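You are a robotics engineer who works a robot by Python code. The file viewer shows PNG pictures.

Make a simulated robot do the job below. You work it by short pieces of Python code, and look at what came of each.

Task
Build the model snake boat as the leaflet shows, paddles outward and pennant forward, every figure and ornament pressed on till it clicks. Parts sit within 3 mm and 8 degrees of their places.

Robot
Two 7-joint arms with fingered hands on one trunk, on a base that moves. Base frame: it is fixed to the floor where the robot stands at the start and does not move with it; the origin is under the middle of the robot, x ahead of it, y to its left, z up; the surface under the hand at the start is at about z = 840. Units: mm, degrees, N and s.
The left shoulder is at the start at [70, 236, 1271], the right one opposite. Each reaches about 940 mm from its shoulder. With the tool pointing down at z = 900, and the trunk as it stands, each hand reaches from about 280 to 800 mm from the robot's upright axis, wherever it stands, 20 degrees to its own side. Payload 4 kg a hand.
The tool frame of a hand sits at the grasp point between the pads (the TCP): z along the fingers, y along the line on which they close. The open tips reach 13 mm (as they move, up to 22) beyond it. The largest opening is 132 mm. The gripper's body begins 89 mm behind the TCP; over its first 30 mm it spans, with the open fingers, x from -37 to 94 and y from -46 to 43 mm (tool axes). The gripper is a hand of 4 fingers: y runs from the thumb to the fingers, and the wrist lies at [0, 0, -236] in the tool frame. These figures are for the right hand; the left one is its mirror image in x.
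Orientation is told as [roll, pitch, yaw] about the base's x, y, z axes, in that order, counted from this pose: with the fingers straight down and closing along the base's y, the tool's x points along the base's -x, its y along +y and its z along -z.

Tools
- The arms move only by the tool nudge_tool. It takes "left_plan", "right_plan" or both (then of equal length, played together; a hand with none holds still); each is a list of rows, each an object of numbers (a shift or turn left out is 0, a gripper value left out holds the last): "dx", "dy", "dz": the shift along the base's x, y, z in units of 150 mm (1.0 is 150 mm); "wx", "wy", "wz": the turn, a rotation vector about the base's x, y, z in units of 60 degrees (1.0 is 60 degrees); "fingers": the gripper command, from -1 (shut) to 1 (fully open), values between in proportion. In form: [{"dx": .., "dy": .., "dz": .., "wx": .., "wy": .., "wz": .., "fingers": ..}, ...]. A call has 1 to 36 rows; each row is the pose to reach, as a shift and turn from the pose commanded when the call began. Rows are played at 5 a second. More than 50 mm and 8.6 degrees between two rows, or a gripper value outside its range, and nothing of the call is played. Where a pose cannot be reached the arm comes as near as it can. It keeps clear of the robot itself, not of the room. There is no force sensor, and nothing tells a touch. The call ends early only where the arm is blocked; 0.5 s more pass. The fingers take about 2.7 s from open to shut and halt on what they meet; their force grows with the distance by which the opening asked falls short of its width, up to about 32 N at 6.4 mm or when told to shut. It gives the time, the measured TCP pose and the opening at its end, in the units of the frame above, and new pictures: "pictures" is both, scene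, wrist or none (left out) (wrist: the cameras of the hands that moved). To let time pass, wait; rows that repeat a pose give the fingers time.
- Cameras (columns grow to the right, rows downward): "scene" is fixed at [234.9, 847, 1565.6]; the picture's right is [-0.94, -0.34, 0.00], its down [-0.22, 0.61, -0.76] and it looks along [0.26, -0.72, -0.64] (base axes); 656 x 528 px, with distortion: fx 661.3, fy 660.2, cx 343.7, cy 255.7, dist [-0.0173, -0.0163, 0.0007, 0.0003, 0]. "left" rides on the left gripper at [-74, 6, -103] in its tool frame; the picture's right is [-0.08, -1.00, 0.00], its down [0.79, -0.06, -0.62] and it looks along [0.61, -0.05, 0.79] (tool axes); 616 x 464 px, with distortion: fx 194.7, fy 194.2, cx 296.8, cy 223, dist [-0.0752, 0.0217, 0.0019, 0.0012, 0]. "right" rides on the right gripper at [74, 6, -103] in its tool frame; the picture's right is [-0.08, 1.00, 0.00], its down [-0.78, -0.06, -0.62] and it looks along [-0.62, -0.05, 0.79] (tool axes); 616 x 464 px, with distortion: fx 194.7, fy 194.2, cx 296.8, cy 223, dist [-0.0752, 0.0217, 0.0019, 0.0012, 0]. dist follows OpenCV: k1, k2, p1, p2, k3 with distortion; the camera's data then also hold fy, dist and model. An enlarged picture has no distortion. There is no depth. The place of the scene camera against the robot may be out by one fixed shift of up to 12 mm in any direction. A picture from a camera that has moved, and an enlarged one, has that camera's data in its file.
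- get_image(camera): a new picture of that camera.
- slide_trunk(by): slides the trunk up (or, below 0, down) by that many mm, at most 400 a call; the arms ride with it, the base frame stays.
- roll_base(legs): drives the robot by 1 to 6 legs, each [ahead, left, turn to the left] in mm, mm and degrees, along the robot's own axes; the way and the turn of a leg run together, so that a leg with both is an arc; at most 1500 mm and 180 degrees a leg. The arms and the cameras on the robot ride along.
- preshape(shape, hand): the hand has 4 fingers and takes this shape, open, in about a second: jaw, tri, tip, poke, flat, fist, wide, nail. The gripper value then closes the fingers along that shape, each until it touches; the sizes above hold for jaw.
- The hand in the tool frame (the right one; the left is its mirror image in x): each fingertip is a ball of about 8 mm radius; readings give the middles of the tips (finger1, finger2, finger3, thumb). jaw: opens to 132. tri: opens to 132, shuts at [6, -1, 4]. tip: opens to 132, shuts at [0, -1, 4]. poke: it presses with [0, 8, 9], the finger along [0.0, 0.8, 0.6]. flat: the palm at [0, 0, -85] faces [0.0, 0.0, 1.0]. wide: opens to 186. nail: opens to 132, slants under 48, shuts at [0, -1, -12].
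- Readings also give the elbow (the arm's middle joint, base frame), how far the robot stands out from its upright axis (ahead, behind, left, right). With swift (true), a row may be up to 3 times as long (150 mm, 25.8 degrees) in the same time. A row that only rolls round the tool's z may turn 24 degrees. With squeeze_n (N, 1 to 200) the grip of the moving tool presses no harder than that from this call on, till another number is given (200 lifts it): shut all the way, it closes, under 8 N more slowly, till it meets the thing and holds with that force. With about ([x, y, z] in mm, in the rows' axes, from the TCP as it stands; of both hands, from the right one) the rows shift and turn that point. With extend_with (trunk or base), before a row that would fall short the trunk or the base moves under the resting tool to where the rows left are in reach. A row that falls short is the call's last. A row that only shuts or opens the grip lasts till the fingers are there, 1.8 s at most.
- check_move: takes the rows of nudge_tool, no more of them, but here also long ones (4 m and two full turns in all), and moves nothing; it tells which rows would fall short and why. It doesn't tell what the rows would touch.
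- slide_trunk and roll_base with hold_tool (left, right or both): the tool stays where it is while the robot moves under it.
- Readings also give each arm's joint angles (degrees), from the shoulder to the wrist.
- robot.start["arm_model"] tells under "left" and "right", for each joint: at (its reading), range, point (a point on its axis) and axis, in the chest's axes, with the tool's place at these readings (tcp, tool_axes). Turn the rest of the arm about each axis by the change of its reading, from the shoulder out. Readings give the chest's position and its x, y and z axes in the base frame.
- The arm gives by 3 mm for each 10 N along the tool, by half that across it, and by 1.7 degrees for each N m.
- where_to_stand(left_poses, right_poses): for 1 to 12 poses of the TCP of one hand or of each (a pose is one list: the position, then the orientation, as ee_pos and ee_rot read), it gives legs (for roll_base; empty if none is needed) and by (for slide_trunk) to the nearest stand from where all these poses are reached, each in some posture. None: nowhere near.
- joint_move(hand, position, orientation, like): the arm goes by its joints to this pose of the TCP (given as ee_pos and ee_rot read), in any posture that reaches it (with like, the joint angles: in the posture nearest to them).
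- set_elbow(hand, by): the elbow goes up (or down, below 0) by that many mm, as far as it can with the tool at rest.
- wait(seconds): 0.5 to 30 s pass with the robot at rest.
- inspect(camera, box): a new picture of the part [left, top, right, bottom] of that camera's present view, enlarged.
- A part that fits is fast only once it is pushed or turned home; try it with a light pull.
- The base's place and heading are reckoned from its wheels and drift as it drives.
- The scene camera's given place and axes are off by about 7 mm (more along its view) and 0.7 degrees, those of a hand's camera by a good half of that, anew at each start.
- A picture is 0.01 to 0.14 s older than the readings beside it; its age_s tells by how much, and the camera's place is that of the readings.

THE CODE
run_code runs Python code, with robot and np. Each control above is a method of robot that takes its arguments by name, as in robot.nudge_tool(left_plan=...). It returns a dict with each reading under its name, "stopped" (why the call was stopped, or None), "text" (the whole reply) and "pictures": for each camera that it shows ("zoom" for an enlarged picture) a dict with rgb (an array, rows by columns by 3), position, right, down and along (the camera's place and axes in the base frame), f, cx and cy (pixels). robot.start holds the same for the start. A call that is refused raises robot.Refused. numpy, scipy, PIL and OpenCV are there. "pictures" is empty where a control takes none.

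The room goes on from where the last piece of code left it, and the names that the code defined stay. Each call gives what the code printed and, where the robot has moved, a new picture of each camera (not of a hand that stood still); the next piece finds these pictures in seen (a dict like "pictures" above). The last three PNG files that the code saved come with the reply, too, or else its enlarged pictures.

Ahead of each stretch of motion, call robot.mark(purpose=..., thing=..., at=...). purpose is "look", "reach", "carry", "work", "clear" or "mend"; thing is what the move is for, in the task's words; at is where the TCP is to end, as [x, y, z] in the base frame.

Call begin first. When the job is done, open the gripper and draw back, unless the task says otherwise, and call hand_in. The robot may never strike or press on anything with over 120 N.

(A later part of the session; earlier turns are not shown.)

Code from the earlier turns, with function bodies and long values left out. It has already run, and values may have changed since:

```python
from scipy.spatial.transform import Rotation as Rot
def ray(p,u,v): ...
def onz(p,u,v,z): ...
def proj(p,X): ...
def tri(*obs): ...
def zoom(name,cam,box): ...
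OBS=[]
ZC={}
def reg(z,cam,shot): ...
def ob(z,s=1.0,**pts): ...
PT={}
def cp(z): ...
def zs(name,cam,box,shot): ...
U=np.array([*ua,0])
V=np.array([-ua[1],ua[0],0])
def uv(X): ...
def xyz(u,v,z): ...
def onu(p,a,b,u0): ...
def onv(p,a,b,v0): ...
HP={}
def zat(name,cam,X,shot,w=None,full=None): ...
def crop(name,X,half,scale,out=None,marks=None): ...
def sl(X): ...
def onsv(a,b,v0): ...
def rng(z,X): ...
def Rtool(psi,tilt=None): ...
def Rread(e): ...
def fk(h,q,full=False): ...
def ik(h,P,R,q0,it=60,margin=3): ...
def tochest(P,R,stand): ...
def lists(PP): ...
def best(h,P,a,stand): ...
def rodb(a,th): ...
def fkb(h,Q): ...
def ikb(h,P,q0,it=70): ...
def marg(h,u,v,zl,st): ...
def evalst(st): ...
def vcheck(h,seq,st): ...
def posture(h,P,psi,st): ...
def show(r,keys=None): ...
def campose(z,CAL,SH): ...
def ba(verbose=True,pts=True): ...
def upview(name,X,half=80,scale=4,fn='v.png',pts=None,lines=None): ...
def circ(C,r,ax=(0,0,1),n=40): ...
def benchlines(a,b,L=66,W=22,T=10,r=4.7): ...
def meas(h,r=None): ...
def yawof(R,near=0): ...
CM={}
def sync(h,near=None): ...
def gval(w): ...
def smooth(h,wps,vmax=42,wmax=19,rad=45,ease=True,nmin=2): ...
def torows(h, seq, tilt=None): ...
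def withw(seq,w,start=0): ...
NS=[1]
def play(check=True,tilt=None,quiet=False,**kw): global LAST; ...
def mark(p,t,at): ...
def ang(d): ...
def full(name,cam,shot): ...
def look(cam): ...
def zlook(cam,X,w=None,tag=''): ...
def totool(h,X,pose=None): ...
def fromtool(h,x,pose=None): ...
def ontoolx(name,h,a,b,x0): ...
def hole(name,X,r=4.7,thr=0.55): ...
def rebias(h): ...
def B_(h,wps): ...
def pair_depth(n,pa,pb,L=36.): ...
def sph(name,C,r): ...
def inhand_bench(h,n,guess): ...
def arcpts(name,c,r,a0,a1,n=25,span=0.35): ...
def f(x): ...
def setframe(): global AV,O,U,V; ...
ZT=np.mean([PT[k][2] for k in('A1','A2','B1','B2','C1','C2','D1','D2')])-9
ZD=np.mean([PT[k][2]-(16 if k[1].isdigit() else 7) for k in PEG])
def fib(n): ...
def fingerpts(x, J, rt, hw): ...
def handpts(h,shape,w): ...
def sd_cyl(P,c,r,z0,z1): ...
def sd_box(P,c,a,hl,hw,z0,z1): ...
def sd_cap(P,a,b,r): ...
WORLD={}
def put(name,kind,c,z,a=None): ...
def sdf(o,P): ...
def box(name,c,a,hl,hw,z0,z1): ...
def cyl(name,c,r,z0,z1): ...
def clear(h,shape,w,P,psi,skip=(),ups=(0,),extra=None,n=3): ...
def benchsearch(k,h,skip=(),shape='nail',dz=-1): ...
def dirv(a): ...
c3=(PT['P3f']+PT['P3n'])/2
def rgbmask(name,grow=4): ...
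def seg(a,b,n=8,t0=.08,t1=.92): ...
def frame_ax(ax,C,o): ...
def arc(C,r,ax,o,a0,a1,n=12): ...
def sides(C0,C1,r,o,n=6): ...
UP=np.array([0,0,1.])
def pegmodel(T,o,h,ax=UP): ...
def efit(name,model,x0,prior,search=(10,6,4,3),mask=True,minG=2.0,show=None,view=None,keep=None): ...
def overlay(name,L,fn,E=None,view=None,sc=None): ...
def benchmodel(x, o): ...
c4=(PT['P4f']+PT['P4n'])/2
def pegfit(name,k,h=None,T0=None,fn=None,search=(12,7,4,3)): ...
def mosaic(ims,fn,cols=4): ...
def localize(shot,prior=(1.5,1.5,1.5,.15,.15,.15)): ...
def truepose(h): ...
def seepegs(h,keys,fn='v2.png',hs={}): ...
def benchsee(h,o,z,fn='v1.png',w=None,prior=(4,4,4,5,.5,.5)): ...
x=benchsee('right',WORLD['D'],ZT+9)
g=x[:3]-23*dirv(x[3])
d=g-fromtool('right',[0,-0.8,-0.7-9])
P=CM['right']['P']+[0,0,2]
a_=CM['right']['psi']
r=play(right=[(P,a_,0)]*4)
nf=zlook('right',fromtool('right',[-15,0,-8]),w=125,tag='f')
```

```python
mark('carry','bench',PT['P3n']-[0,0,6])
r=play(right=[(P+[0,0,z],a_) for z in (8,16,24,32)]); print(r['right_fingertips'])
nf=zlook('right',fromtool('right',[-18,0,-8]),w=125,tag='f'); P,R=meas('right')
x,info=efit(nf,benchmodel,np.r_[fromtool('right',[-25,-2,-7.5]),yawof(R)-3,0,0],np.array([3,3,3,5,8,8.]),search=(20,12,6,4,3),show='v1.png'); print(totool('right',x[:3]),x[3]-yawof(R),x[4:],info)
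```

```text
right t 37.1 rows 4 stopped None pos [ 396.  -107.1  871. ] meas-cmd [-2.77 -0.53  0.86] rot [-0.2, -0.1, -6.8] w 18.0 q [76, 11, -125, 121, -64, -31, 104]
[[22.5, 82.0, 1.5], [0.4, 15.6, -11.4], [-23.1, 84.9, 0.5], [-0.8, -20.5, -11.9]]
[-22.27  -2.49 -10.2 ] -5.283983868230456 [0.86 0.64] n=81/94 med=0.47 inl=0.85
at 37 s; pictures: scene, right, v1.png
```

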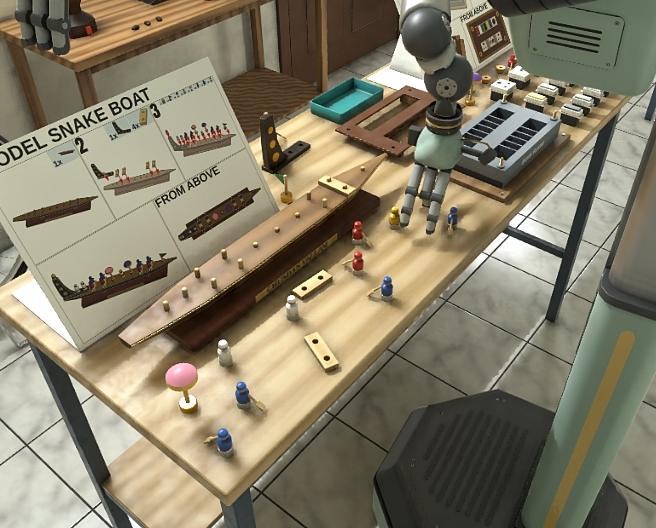

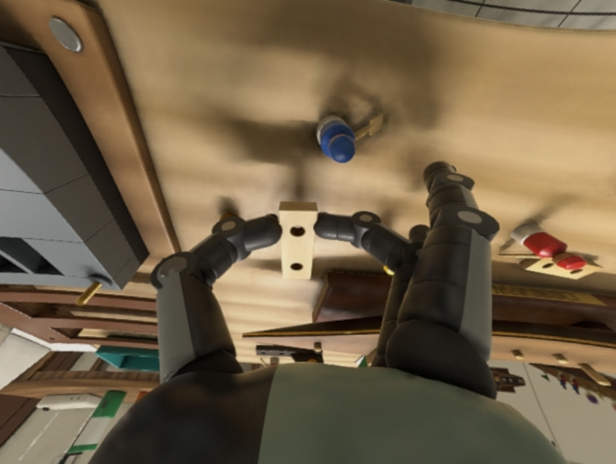

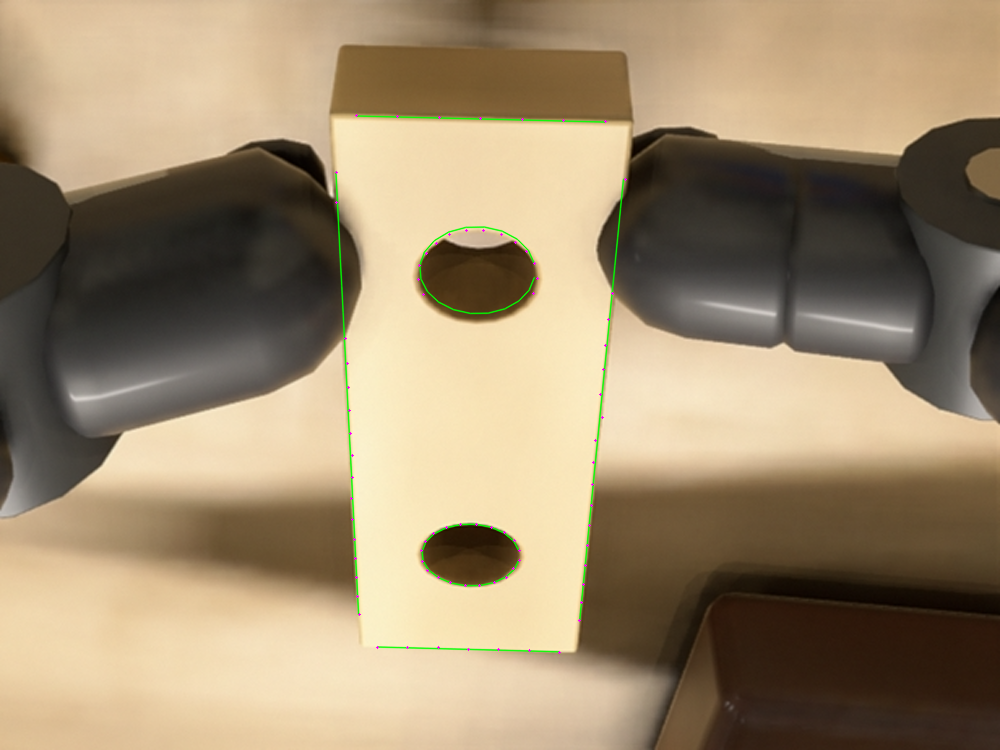

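```python
BL,BW,BR=33.,11.,4.65
def benchmodel(x,o):
    R=Rot.from_euler('ZYX',[x[3],x[5],x[4]],degrees=True).as_matrix(); c=x[:3]; P=lambda a,b,z=0:c+R@[a,b,z]
    l,w,r=(x[6:9] if len(x)>6 else (BL,BW,BR))
    return [seg(P(-l,w),P(l,w),20),seg(P(-l,-w),P(l,-w),20),seg(P(l,-w),P(l,w),7),seg(P(-l,-w),P(-l,w),7),circ(P(18,0),r,R[:,2],21)[:-1],circ(P(-18,0),r,R[:,2],21)[:-1]]
dims=[]
for n,c,a in (('rm16zb',np.r_[WORLD['D']['c'],849],WORLD['D']['a']),('rm8zD',np.r_[WORLD['D']['c'],849],WORLD['D']['a']),('rm2zD',(PT['D1']+PT['D2'])/2,-11.),('s25',(PT['A1']+PT['A2'])/2,WORLD['A']['a'])):
    xx,info=efit(n,benchmodel,np.r_[c,a,0,0,33,11,4.65],np.array([4,4,4 if n[0]=='r' else .3,5,.03,.03,1,1,.5]),search=(20,12,6,4,3,3)); print(n,xx,info); dims.append(xx[6:])
BL,BW,BR=np.mean(dims[:3],0)
x,info=efit(nf,benchmodel,x,np.array([3,3,3,5,8,8.]),search=(8,6,4,3)); print(totool('right',x[:3]),x[3]-yawof(R),x[4:],info)
HB=dict(c=totool('right',x[:3]),da=x[3]-yawof(R))
a_=AV-HB['da']; T=np.r_[c3[:2],0]-Rtool(a_)@HB['c']; T[2]=932; print(T)
s=smooth('right',B_('right',[(P+[5,0,68],yawof(R)),(T+[0,0,10],a_),(T,a_)]),vmax=32,rad=30)
r=play(right=s); print(r['right_fingertips'])
seepegs('right',['Ppen','P4n','P4f','Ppur'],hs=dict(P4n=7,P4f=7))
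nf=zlook('right',fromtool('right',[-18,0,-8]),w=125,tag='f'); P,R=truepose('right')
x,info=efit(nf,benchmodel,np.r_[fromtool('right',HB['c'],(P,R)),yawof(R)+HB['da'],0,0],np.array([3,3,3,5,8,8.]),show='v1.png'); print(totool('right',x[:3],(P,R)),x[3]-yawof(R),x[4:],info,'uv',uv(x[:3]),x[3]-AV)
ns=zlook('scene',c3+[0,0,10])
xs_,info=efit(ns,benchmodel,x,np.array([2,2,2,2,3,3.]),show='v3.png',view=(180,130,480,400)); print('scene',uv(xs_[:3]),xs_[3]-AV,xs_[4:],info)
```

```text
rm16zb [ 417.27 -113.5   849.07  -16.24    0.      0.     33.79   10.82    4.76] n=94/94 med=0.34 inl=0.98
rm8zD [ 417.08 -111.56  849.62  -16.19   -0.      0.     33.8    10.86    4.73] n=94/94 med=0.26 inl=1.00
rm2zD [ 417.17 -106.96  850.19  -10.83   -0.      0.     33.43   10.82    4.73] n=87/94 med=0.32 inl=0.99
s25 [468.22 277.01 850.07 -41.69  -0.     0.    33.73  10.88   4.73] n=94/94 med=0.09 inl=1.00
[-21.01  -2.35 -11.83] -5.346821873763258 [0.85 2.55] n=88/94 med=0.41 inl=0.92
[558.77  15.04 932.  ]
right t 39.6 rows 10 stopped None pos [558.3  15.1 931.1] meas-cmd [-3.17 -0.24  0.1 ] rot [-0.3, -0.1, -13.5] w 17.8 q [84, -6, -112, 90, -69, -7, 100]
[[22.5, 82.0, 1.5], [0.4, 15.6, -11.4], [-22.9, 82.4, 2.3], [-0.8, -20.5, -11.9]]
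Ppen [ 0.69 -1.81] n=24/25 med=0.42 inl=0.79
P4n [ 0.68 -1.15] n=25/25 med=0.80 inl=0.88
P4f [0. 0.] n=0/25 med=-1.00 inl=0.00
Ppur [-1.29 -0.15] n=7/25 med=0.79 inl=0.71
localize rm21 [ 0.19  0.21 -0.28  0.23 -0.13 -0.28] res {'Ppen': [1.3, -1.4], 'P4n': [0.7, -4.5], 'P4f': [-2.4, 2.1], 'Ppur': [0.1, 3.7]}
[-21.68  -3.14 -12.  ] -4.919671719311857 [1.01 3.07] n=89/94 med=0.29 inl=0.98 uv [100.69   0.48 942.96] 0.09468098034477279
scene [100.52   0.14 942.41] 0.3621026418573656 [0.84 3.15] n=33/94 med=0.22 inl=0.94
at 40 s; pictures: scene, right, v2.png, v1.png, v3.png
```

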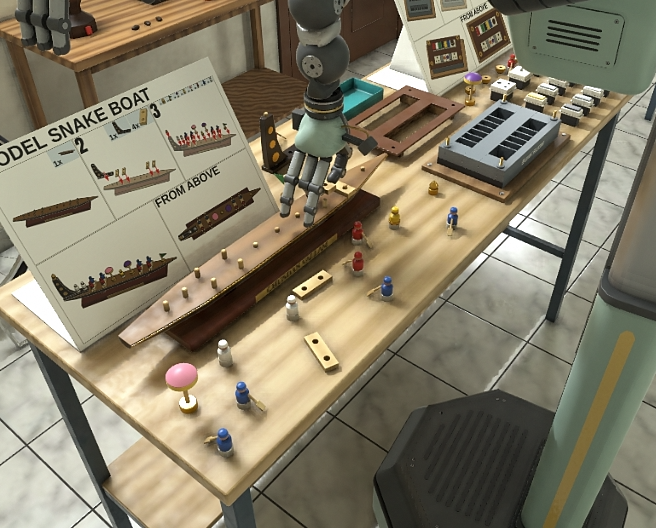

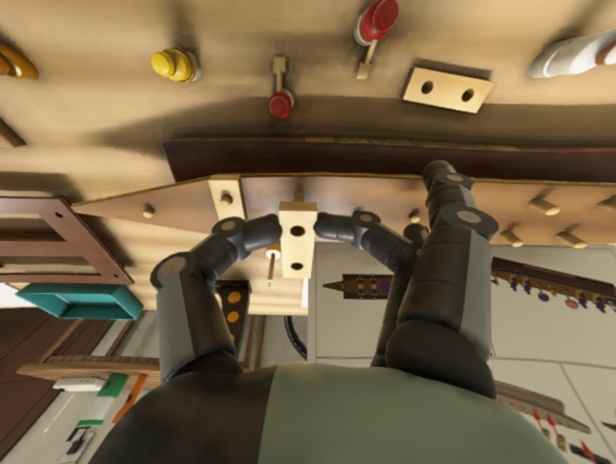

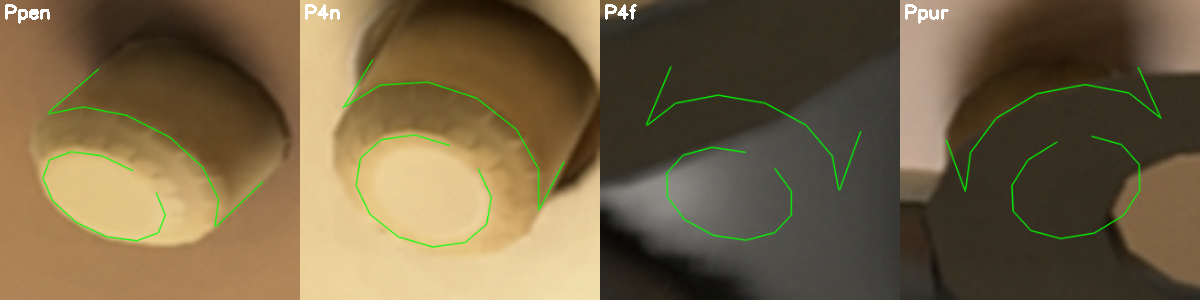

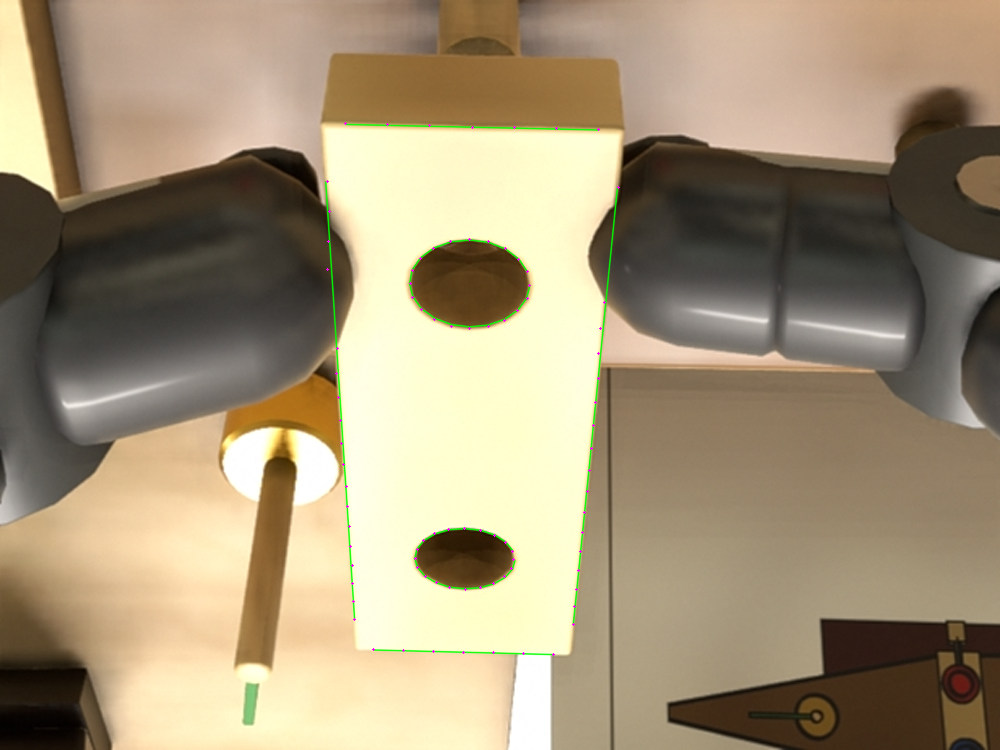

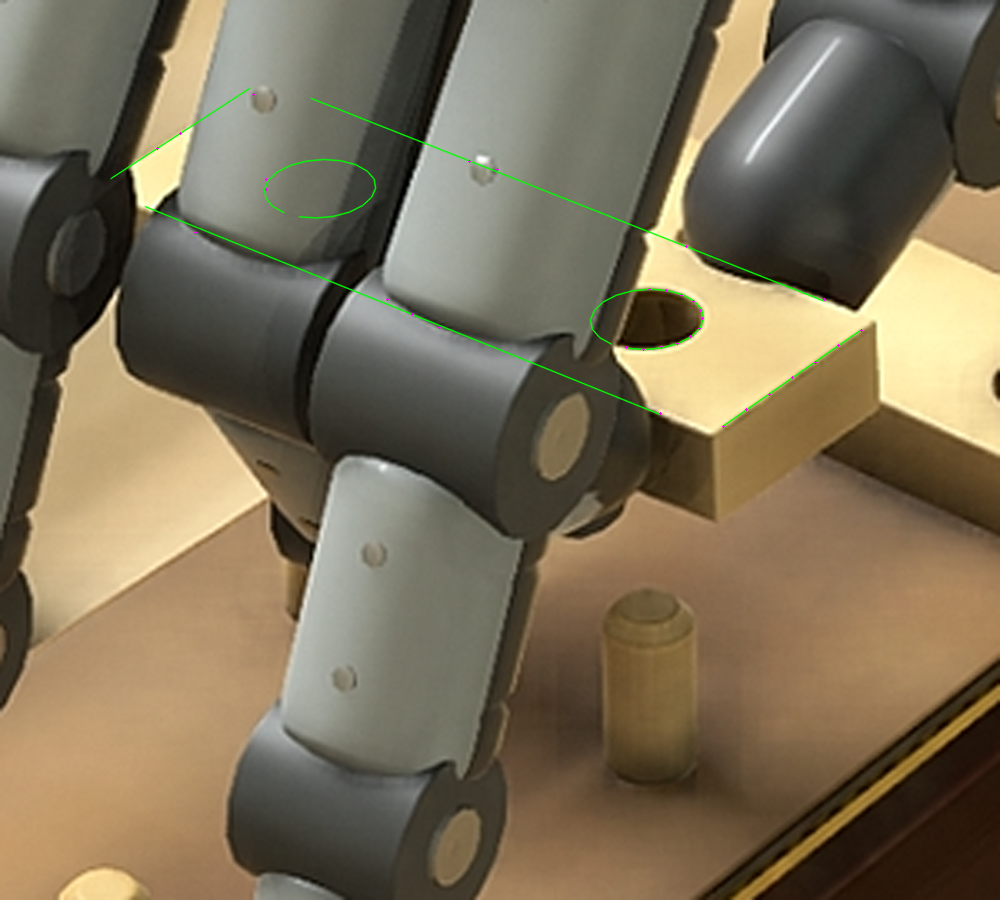

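```python
OBS[:]=[o for o in OBS if o[0] not in('rm21zP4f','rm21zPpur')]
def seepegs(h,keys,fn='v2.png',hs={},loc=True):
    ims=[]
    for k in keys:
        n=zlook(h,PT[k]-[0,0,3],tag=k); X,px,info,im=pegfit(n,k,hs.get(k)); ims.append(im)
        a,b=map(int,info.split()[0][2:].split('/')); good=a>0.7*b and float(info.split('inl=')[1])>0.6
        if good: ob(n,2,**{k:tuple(px)})
        print(k,(X-PT[k])[:2],info,'' if good else 'REJECT')
    mosaic(ims,fn)
    if loc: localize(ZC[n][1])
seepegs('right',['P2n','P2f','P1n'],fn='v2.png')
P,R=truepose('right'); x,info=efit(nf,benchmodel,x,np.array([3,3,3,5,8,8.])); print('uv',uv(x[:3]),x[3]-AV)
e=np.array([100.1,0.03])-(uv(x[:3])[:2]+uv(xs_[:3])[:2])/2; print(e)
P=CM['right']['P']+e[0]*U+e[1]*V; a_=CM['right']['psi']-0.15
r=play(right=[(P-[0,0,z],a_) for z in (7,14,19,23,26)]); print(r['right_fingertips'])
nf=zlook('right',fromtool('right',[-18,0,-8]),w=125,tag='f'); ns=zlook('scene',c3)
```

```text
P2n [-0.69 -0.01] n=18/29 med=0.75 inl=0.78 REJECT
P2f [ 0.79 -1.26] n=25/29 med=0.37 inl=0.88 
P1n [1.1 1.7] n=5/29 med=1.27 inl=0.60 REJECT
localize rm21 [-0.44  0.62  0.03  0.23 -0.07 -0.09] res {'Ppen': [0.8, -0.1], 'P4n': [-0.7, -1.1], 'P2f': [0.2, 1.2]}
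uv [100.22  -0.38 943.2 ] 0.2964722240566182
[-0.27  0.15]
right t 40.8 rows 5 stopped None pos [560.5  16.  906.3] meas-cmd [-1.2   0.45  1.3 ] rot [-0.2, -0.1, -13.5] w 17.8 q [81, -7, -114, 87, -67, -8, 98]
[[22.5, 82.0, 1.5], [0.4, 15.6, -11.4], [-22.9, 82.4, 2.3], [-0.8, -20.5, -11.9]]
at 41 s; pictures: scene, right, v2.png
```

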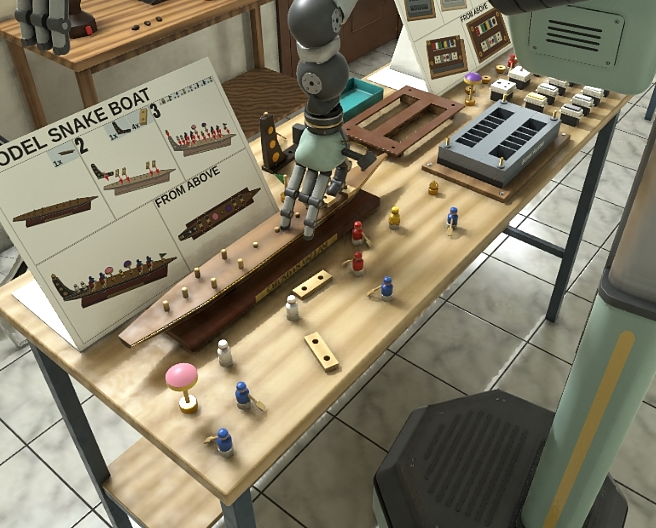

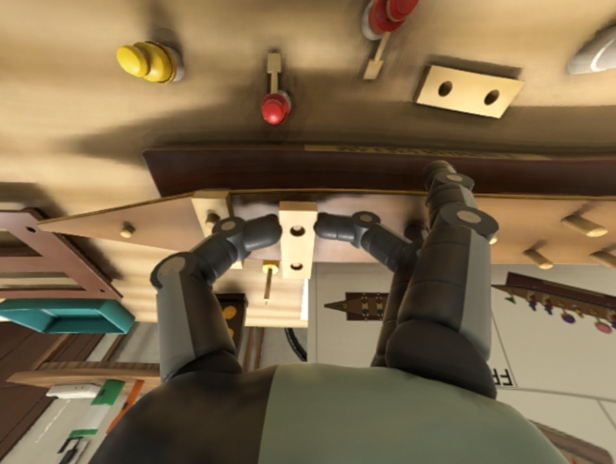

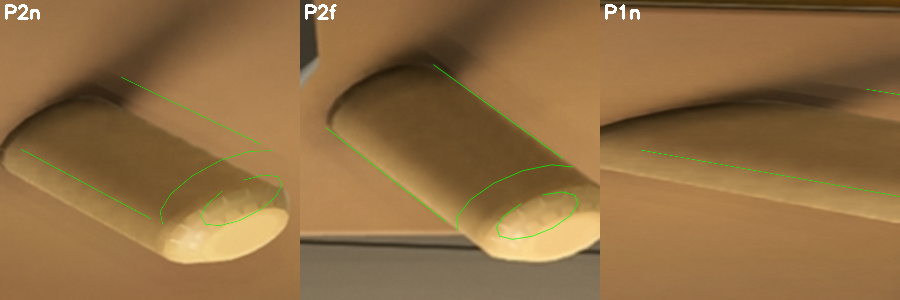

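```python
OBS[:]=[o for o in OBS if o[0] not in('rm21zP2f',)]
overlay(nf,[],'v1.png')
put('D','bench',c3,ZD,AV)
P=CM['right']['P'].copy(); a_=CM['right']['psi']
W_=np.array([350,-260,1010.])
mark('clear','bench',W_)
r=play(right=[(P,a_,33),(P+[0,0,10],a_,33),(P+[0,0,30],a_,33)],squeeze_n=200)
s=smooth('right',[(P+[-10,-10,80],a_),(W_,60)],vmax=42,rad=50)
r=play(right=s)
r=robot.preshape(shape='jaw',hand='right'); LAST=r; NS[0]+=1
ns=zlook('scene',(c3+c4)/2)
```

```text
right t 42.9 rows 3 stopped None pos [557.3  16.2 935.8] meas-cmd [-4.4   0.65  0.8 ] rot [-0.1, -0.1, -13.8] w 32.6 q [83, -6, -111, 91, -70, -7, 100]
right hand would fall short: row 8, 9, 10, 11 (row 8: joint 4, 5 at its end (1 is at the shoulder); short by 5.0 mm and 1.0 degrees; the last pose is in reach with the trunk moved by -550.0 mm; with extend_with the robot looks for a place from which the rows are in reach)
right fingertips at the last pose, as now bent (base frame): [[249.0, -230.0, 1021.0], [326.0, -248.0, 1022.0], [269.0, -188.0, 1025.0], [370.0, -273.0, 1024.0]]
Traceback (most recent call last):
  File "code53", line 10, in <module>
    r=play(right=s)
  File "code24", line 50, in play
    if 'fall short' in c['text']: print(c['text']); raise RuntimeError('would fall short')
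                                                    ^^^^^^^^^^^^^^^^^^^^^^^^^^^^^^^^^^^^^^
RuntimeError: would fall short
at 43 s; pictures: scene, right, v1.png
```

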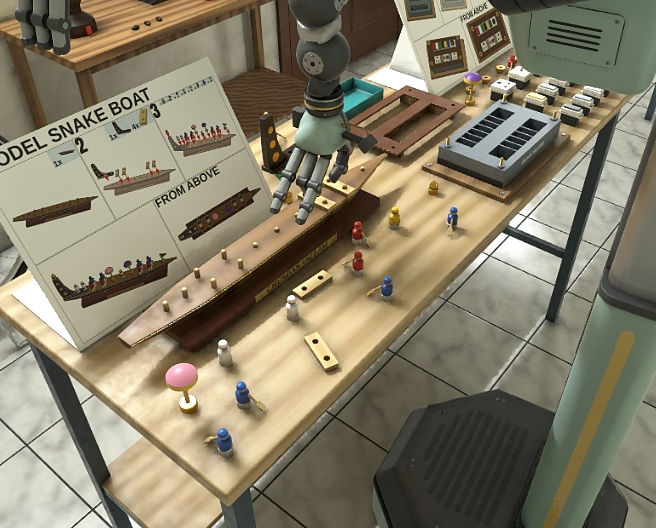

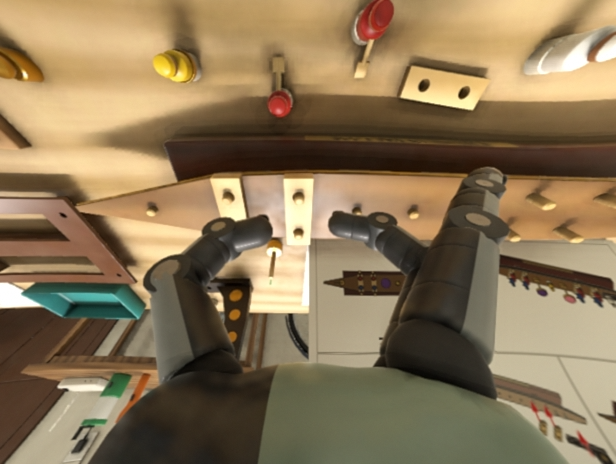

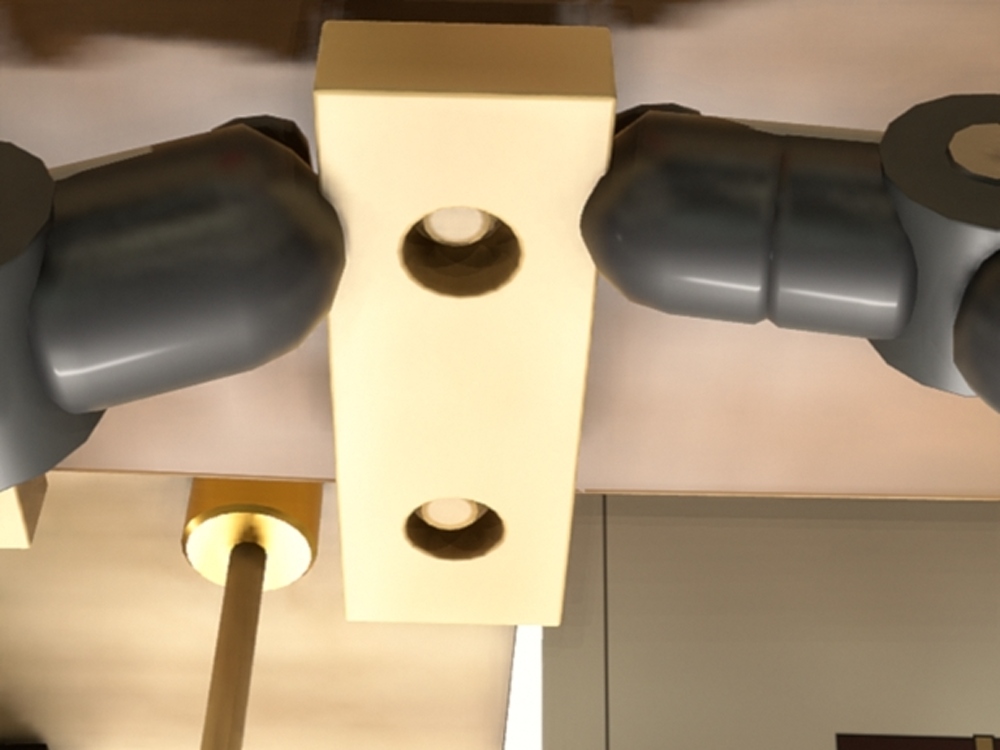

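```python
P=CM['right']['P'].copy(); a_=CM['right']['psi']
W_=np.array([450,-290,1000.])
mark('clear','bench',W_)
s=smooth('right',[(P+[-10,-15,45],a_),(W_,40)],vmax=44,rad=50)
r=play(right=s)
r=robot.preshape(shape='jaw',hand='right'); LAST=r; NS[0]+=1
ns=zlook('scene',(c3+c4)/2)
ST=(159.3,-3.2,-10.1,1400)
o=WORLD['stern']; print(o)
for z in (1200,1150,1100,1050): print(z,posture('left',np.r_[o['c']-57*dirv(o['a']),z],o['a'],ST))
print(posture('left',xyz(150,60,1190),230,ST))
```

```text
right t 45.3 rows 10 stopped None pos [ 445.8 -290.4 1000.3] meas-cmd [-4.2 -0.4  0.3] rot [0.2, -0.3, 39.9] w 32.6 q [100, 51, -123, 137, -67, -14, 31]
{'kind': 'stern', 'c': array([ 719.35, -201.35]), 'z': np.float64(840.8850398064299), 'a': -105.4841948173092}
Traceback (most recent call last):
  File "code54", line 11, in <module>
    for z in (1200,1150,1100,1050): print(z,posture('left',np.r_[o['c']-57*dirv(o['a']),z],o['a'],ST))
                                                                 ~~~~~~^~~~~~~~~~~~~~~~
ValueError: operands could not be broadcast together with shapes (2,) (3,)
at 46 s; pictures: scene, right, 190_zoom.png
```

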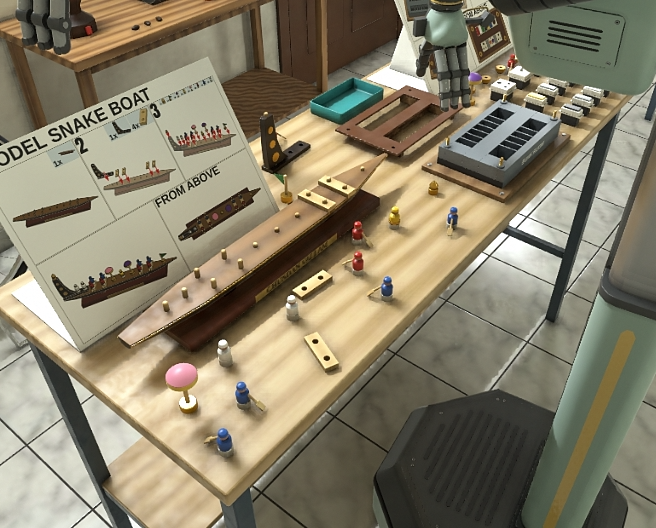

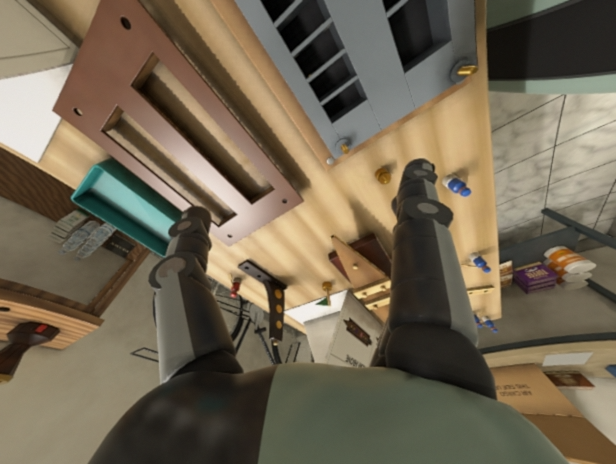

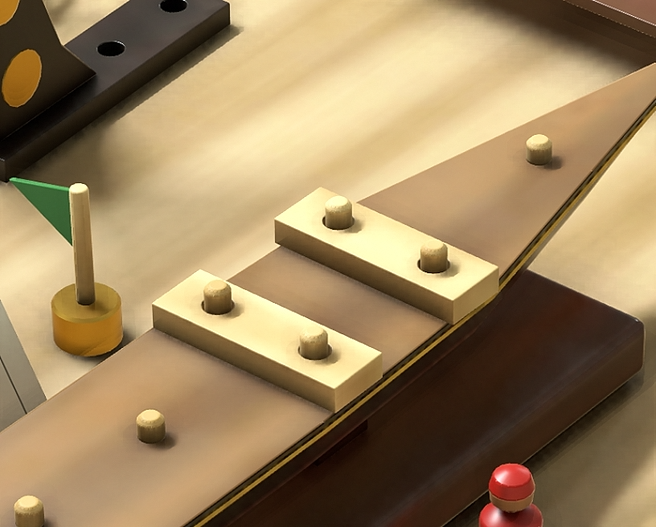

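```python
o=WORLD['stern']; S2=np.r_[o['c'],ZT]; su=dirv(o['a']); sv=np.cross(UP,su)
zs('s30','scene',[245,105,355,193],'s0')
for k in('S1','S2'):
    C,px,rr,rms=hole('s30',np.r_[PT[k][:2],ZT+9]); print(k,C,PT[k],rr,rms)
def sl(X): return np.array([(X-S2)@su,(X-S2)@sv,X[2]-ZT])
def onsv(n,a,b,v0):
    o_,d=ray(cp(n),a,b); return sl(o_+d*(v0-(o_-S2)@sv)/(d@sv))
for nme,obs in dict(taftn=[('s24',121,86),('r22',382,378.5),('r6',407,368)],tfrontn=[('s24',165,58),('r22',331,378),('r6',353,363)],taftf=[('s24',88,77),('r22',380,402)],pfn=[('s24',391,237),('r22',113,250),('r6',165,143)],pff=[('s24',325,211),('r22',112,301),('r6',161,182)],pan=[('s24',168,392),('r22',349,254)]).items():
    X,e=tri(*[(cp(z),a,b) for z,a,b in obs]); print(nme,sl(X),e)
im,lt=upview('s30',np.array([200,230]),200,3,'v1.png'); print(lt)
```

```text
S1 [ 709.03 -232.58  849.89] [ 709.99 -235.14  848.15] 4.392215222271442 0.1963983097929362
S2 [ 718.38 -199.04  849.89] [ 719.35 -201.35  848.4 ] 4.41017717668776 0.19086015874313314
taftn [-76.62  -7.32 119.55] [0.3, 0.6, 0.7]
tfrontn [-53.65  -6.22 118.97] [0.2, 0.2, 0.2]
taftf [-77.23   5.59 119.08] [0.2, 0.2]
pfn [ 47.07 -14.82   7.6 ] [0.7, 0.4, 0.5]
pff [47.67 14.41  6.92] [0.3, 0.6, 0.7]
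pan [-74.74 -15.4    8.45] [0.4, 0.4]
(0, 30)
at 46 s; pictures: v1.png
```

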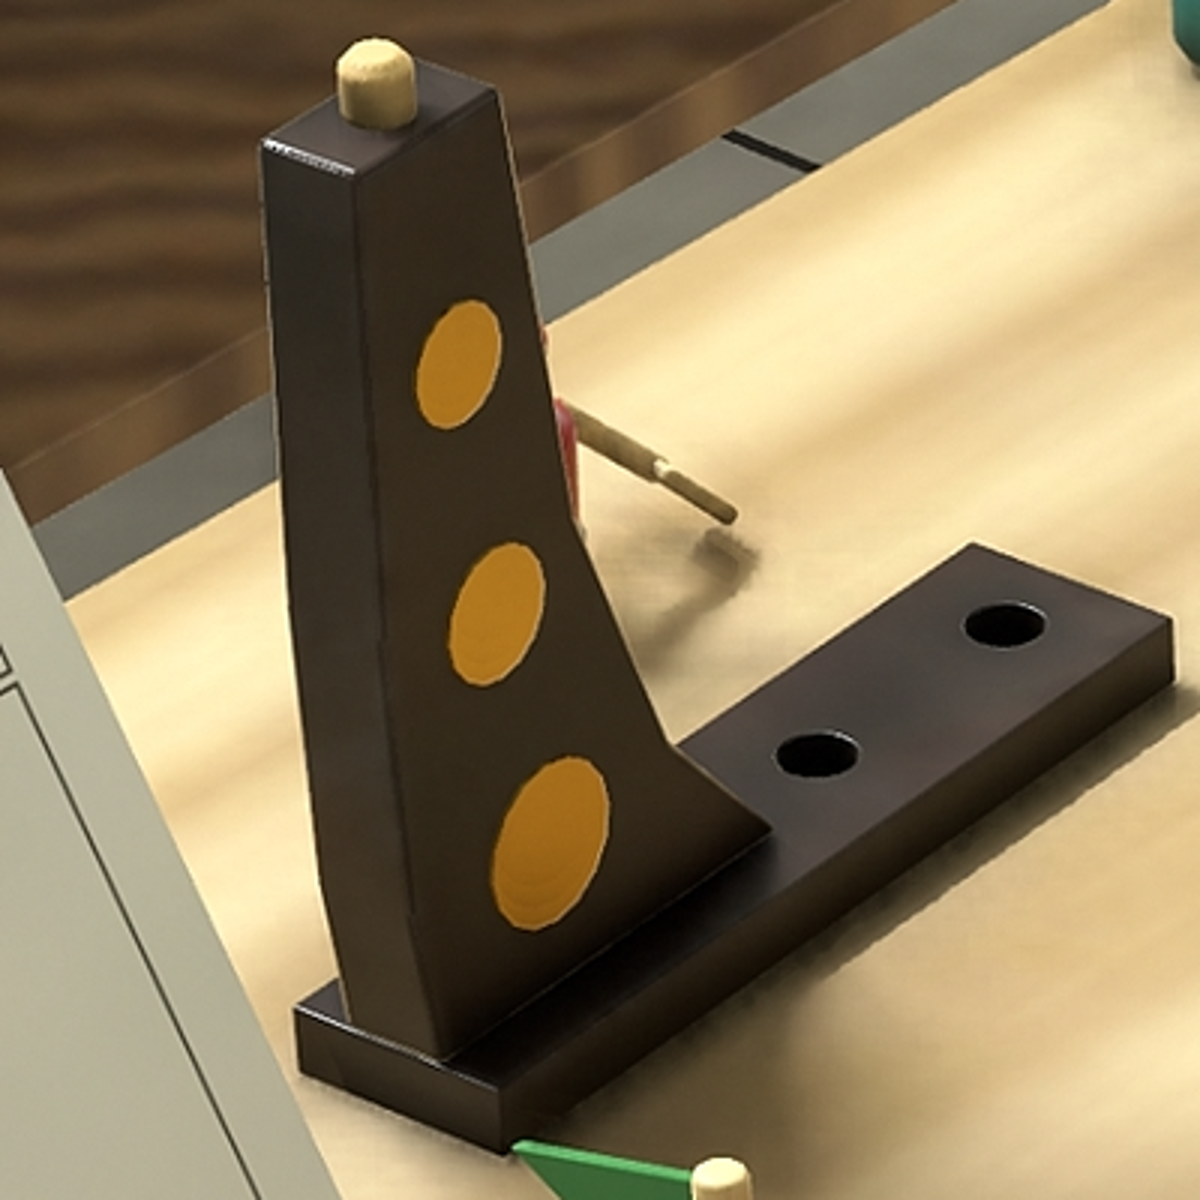

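```python
for a,b in [(356,177),(384,640),(414,912),(441,1058),(771,835),(672,743),(582,540),(497,90),(459,364),(496,614),(551,843)]:
    print(onsv('s30',(a+.5)/3-.5,(b+.5)/3-.5+30,-7))
ST=(159.3,-3.2,-10.1,1400)
Pg=S2-59*su; Pg[2]=ZT+58; aS=o['a']+360
for z in (1200,1150,1100,1000,Pg[2]): print(z,posture('left',np.r_[Pg[:2],z],aS,ST))
print(posture('left',xyz(150,90,1190),230,ST))
print(clear('left','jaw',34,Pg,aS,skip=('stern',),n=4))
```

```text
[-77.15  -7.   118.85]
[-78.7   -7.    63.99]
[-77.5   -7.    29.17]
[-75.06  -7.     9.01]
[-17.08  -7.     8.07]
[-33.07  -7.    28.23]
[-45.77  -7.    60.32]
[-54.27  -7.   118.78]
[-63.46  -7.    90.36]
[-60.59  -7.    58.3 ]
[-54.39  -7.    26.13]
1200 (array([ 120.13,   -7.58, -124.65,   66.45,  -65.89,   42.58,  158.48]), np.float64(15.417391865704001))
1150 (array([ 113.79,   -6.59, -122.57,   66.68,  -66.2 ,   35.52,  158.5 ]), np.float64(16.41315971304929))
1100 (array([ 107.15,   -6.19, -120.95,   65.29,  -66.56,   29.07,  157.43]), np.float64(16.80528995620349))
1000 (array([  93.07,   -7.09, -118.02,   57.23,  -67.16,   17.73,  151.74]), np.float64(15.906023950327738))
898.8850398064299 (array([  78.  ,  -11.96, -115.71,   38.88,  -66.09,   10.09,  140.22]), np.float64(11.039170361348141))
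(array([ 124.63,   10.42, -117.  ,  101.2 ,  -63.69,   29.74,  149.63]), np.float64(20.313661027814824))
[(40.9, 'R3'), (61.4, 'leaf'), (67.6, 'pen'), (112.2, 'hull')]
at 46 s; pictures: none, as the robot has not moved
```

```python
Pg=S2-59.3*su; Pg[2]=ZT+52
mark('reach','stern piece',Pg)
r=robot.joint_move(hand='left',position=[float(Pg[0]-10),float(Pg[1]+5),1185.],orientation=[0,0,float(o['a'])],like=[119,-7,-124,68,-66,41,158]); LAST=r; NS[0]+=1; print(r['text'])
sync('left',aS); print(CM['left'])
```

```text
time_s: 54.4
left_ee_pos: [725.0, -140.0, 1185.1]
left_ee_rot: [0.0, 0.0, -105.3]
left_width: 131.5
left_shape: jaw
left_fingertips: [[-22.4, 73.6, 5.1], [-0.5, 73.6, 4.5], [22.7, 73.6, 4.9], [-0.6, -76.2, 3.8]]
left_joint angles: [117.6, -3.8, -119.2, 70.5, -69.7, 35.9, 158.3]
left_elbow: [562.1, 111.6, 1547.5]
right_ee_pos: [447.1, -291.7, 1001.1]
right_ee_rot: [0.1, -0.3, 39.9]
right_width: 131.8
right_shape: jaw
right_fingertips: [[23.1, 74.0, 5.5], [-0.3, 73.7, 6.1], [-22.9, 73.8, 5.5], [0.2, -76.4, 4.1]]
right_joint angles: [101.3, 50.7, -124.6, 137.2, -66.5, -13.7, 31.6]
right_elbow: [374.7, -539.9, 1429.1]
trunk travel left (down, up): [-880.0, 60.0]
robot x, y, heading: [159.2, -3.2, -10.1]
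stands out: [671.0, 288.0, 298.0, 569.0]
chest position: [159.7, -7.6, 1400.4]
chest axes: [[0.9848, -0.1739, -0.0036], [0.1739, 0.9848, 0.0013], [0.0033, -0.0019, 1.0]]
{'P': array([ 725. , -140. , 1185.1]), 'R': array([[ 0.26,  0.96,  0.  ],
       [ 0.96, -0.26,  0.  ],
       [ 0.  ,  0.  , -1.  ]]), 'psi': np.float64(254.70000000000005)}
at 54 s; pictures: scene, left
```

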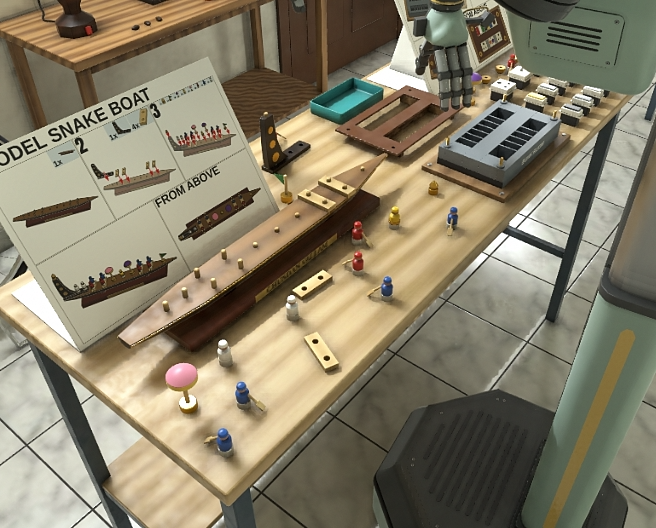

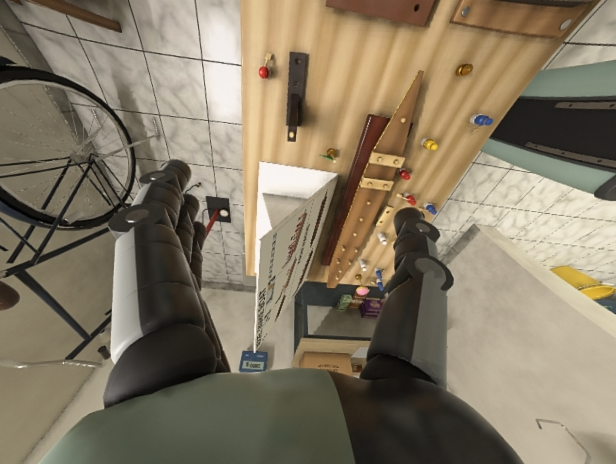

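```python
seepegs('left',['Ppen','P4n','P4f','P3n','P3f','Ppur','Pyel'],hs=dict(P4n=7,P4f=7,P3n=7,P3f=7),loc=False)
n=zlook('left',PT['S2']+[0,20,30],tag='S')
X,px,info,im=pegfit(n,'Ptop',7); print(X-PT['Ptop'],info); ob(n,2,Ptop=tuple(px))
for k in('S1','S2'):
    x,info=efit(n,lambda x,o:[circ(np.r_[x,PT[k][2]],4.75,n=21)[:-1]],PT[k][:2],np.array([4.,4.]),mask=False,minG=1); print(k,x-PT[k][:2],info); ob(n,1.5,**{k:tuple(proj(cp(n),np.r_[x,PT[k][2]]))})
overlay(n,[circ(PT[k],4.75) for k in('S1','S2')]+[circ(PT['Ptop'],2.5)],'v1.png')
n=zlook('left',HP['R3']-[0,0,15],tag='R3'); n=zlook('left',HP['pentop']-[0,0,15],tag='pen')
mark('reach','stern piece',Pg)
s=smooth('left',[(np.r_[Pg[:2],1080],aS),(np.r_[Pg[:2],990],aS)],vmax=36)
r=play(left=withw(s,40)+[(s[-1][0],s[-1][1],40)],tilt=[0,0,0],squeeze_n=200); print(r['left_fingertips'])
```

```text
Ppen [-2.99  1.48] n=24/25 med=0.58 inl=0.88 
P4n [ 1.46 -3.34] n=19/25 med=0.57 inl=0.84 
P4f [ 0.91 -3.38] n=18/25 med=1.11 inl=0.56 REJECT
P3n [ 1.94 -3.62] n=19/25 med=1.16 inl=0.58 REJECT
P3f [ 1.63 -2.85] n=20/25 med=1.11 inl=0.70 
Ppur [-2.54  2.78] n=22/25 med=0.33 inl=0.91 
Pyel [-2.28  3.01] n=22/25 med=0.37 inl=0.91 
[-3.17 -1.1   0.  ] n=15/25 med=0.38 inl=0.80
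S1 [-2.73 -0.04] n=14/20 med=0.42 inl=0.64
S2 [-3.    0.31] n=20/20 med=0.61 inl=0.80
left t 56.6 rows 9 stopped None pos [ 735.2 -142.8  989.3] meas-cmd [ 0.02  1.4  -0.7 ] rot [0.0, 0.0, -105.4] w 40.7 q [94, -6, -120, 59, -65, 18, 153]
[[-22.9, 25.9, 5.1], [-0.4, 25.8, 5.1], [23.3, 26.0, 5.0], [-0.4, -32.5, 3.7]]
at 57 s; pictures: scene, left, v2.png, v1.png
```

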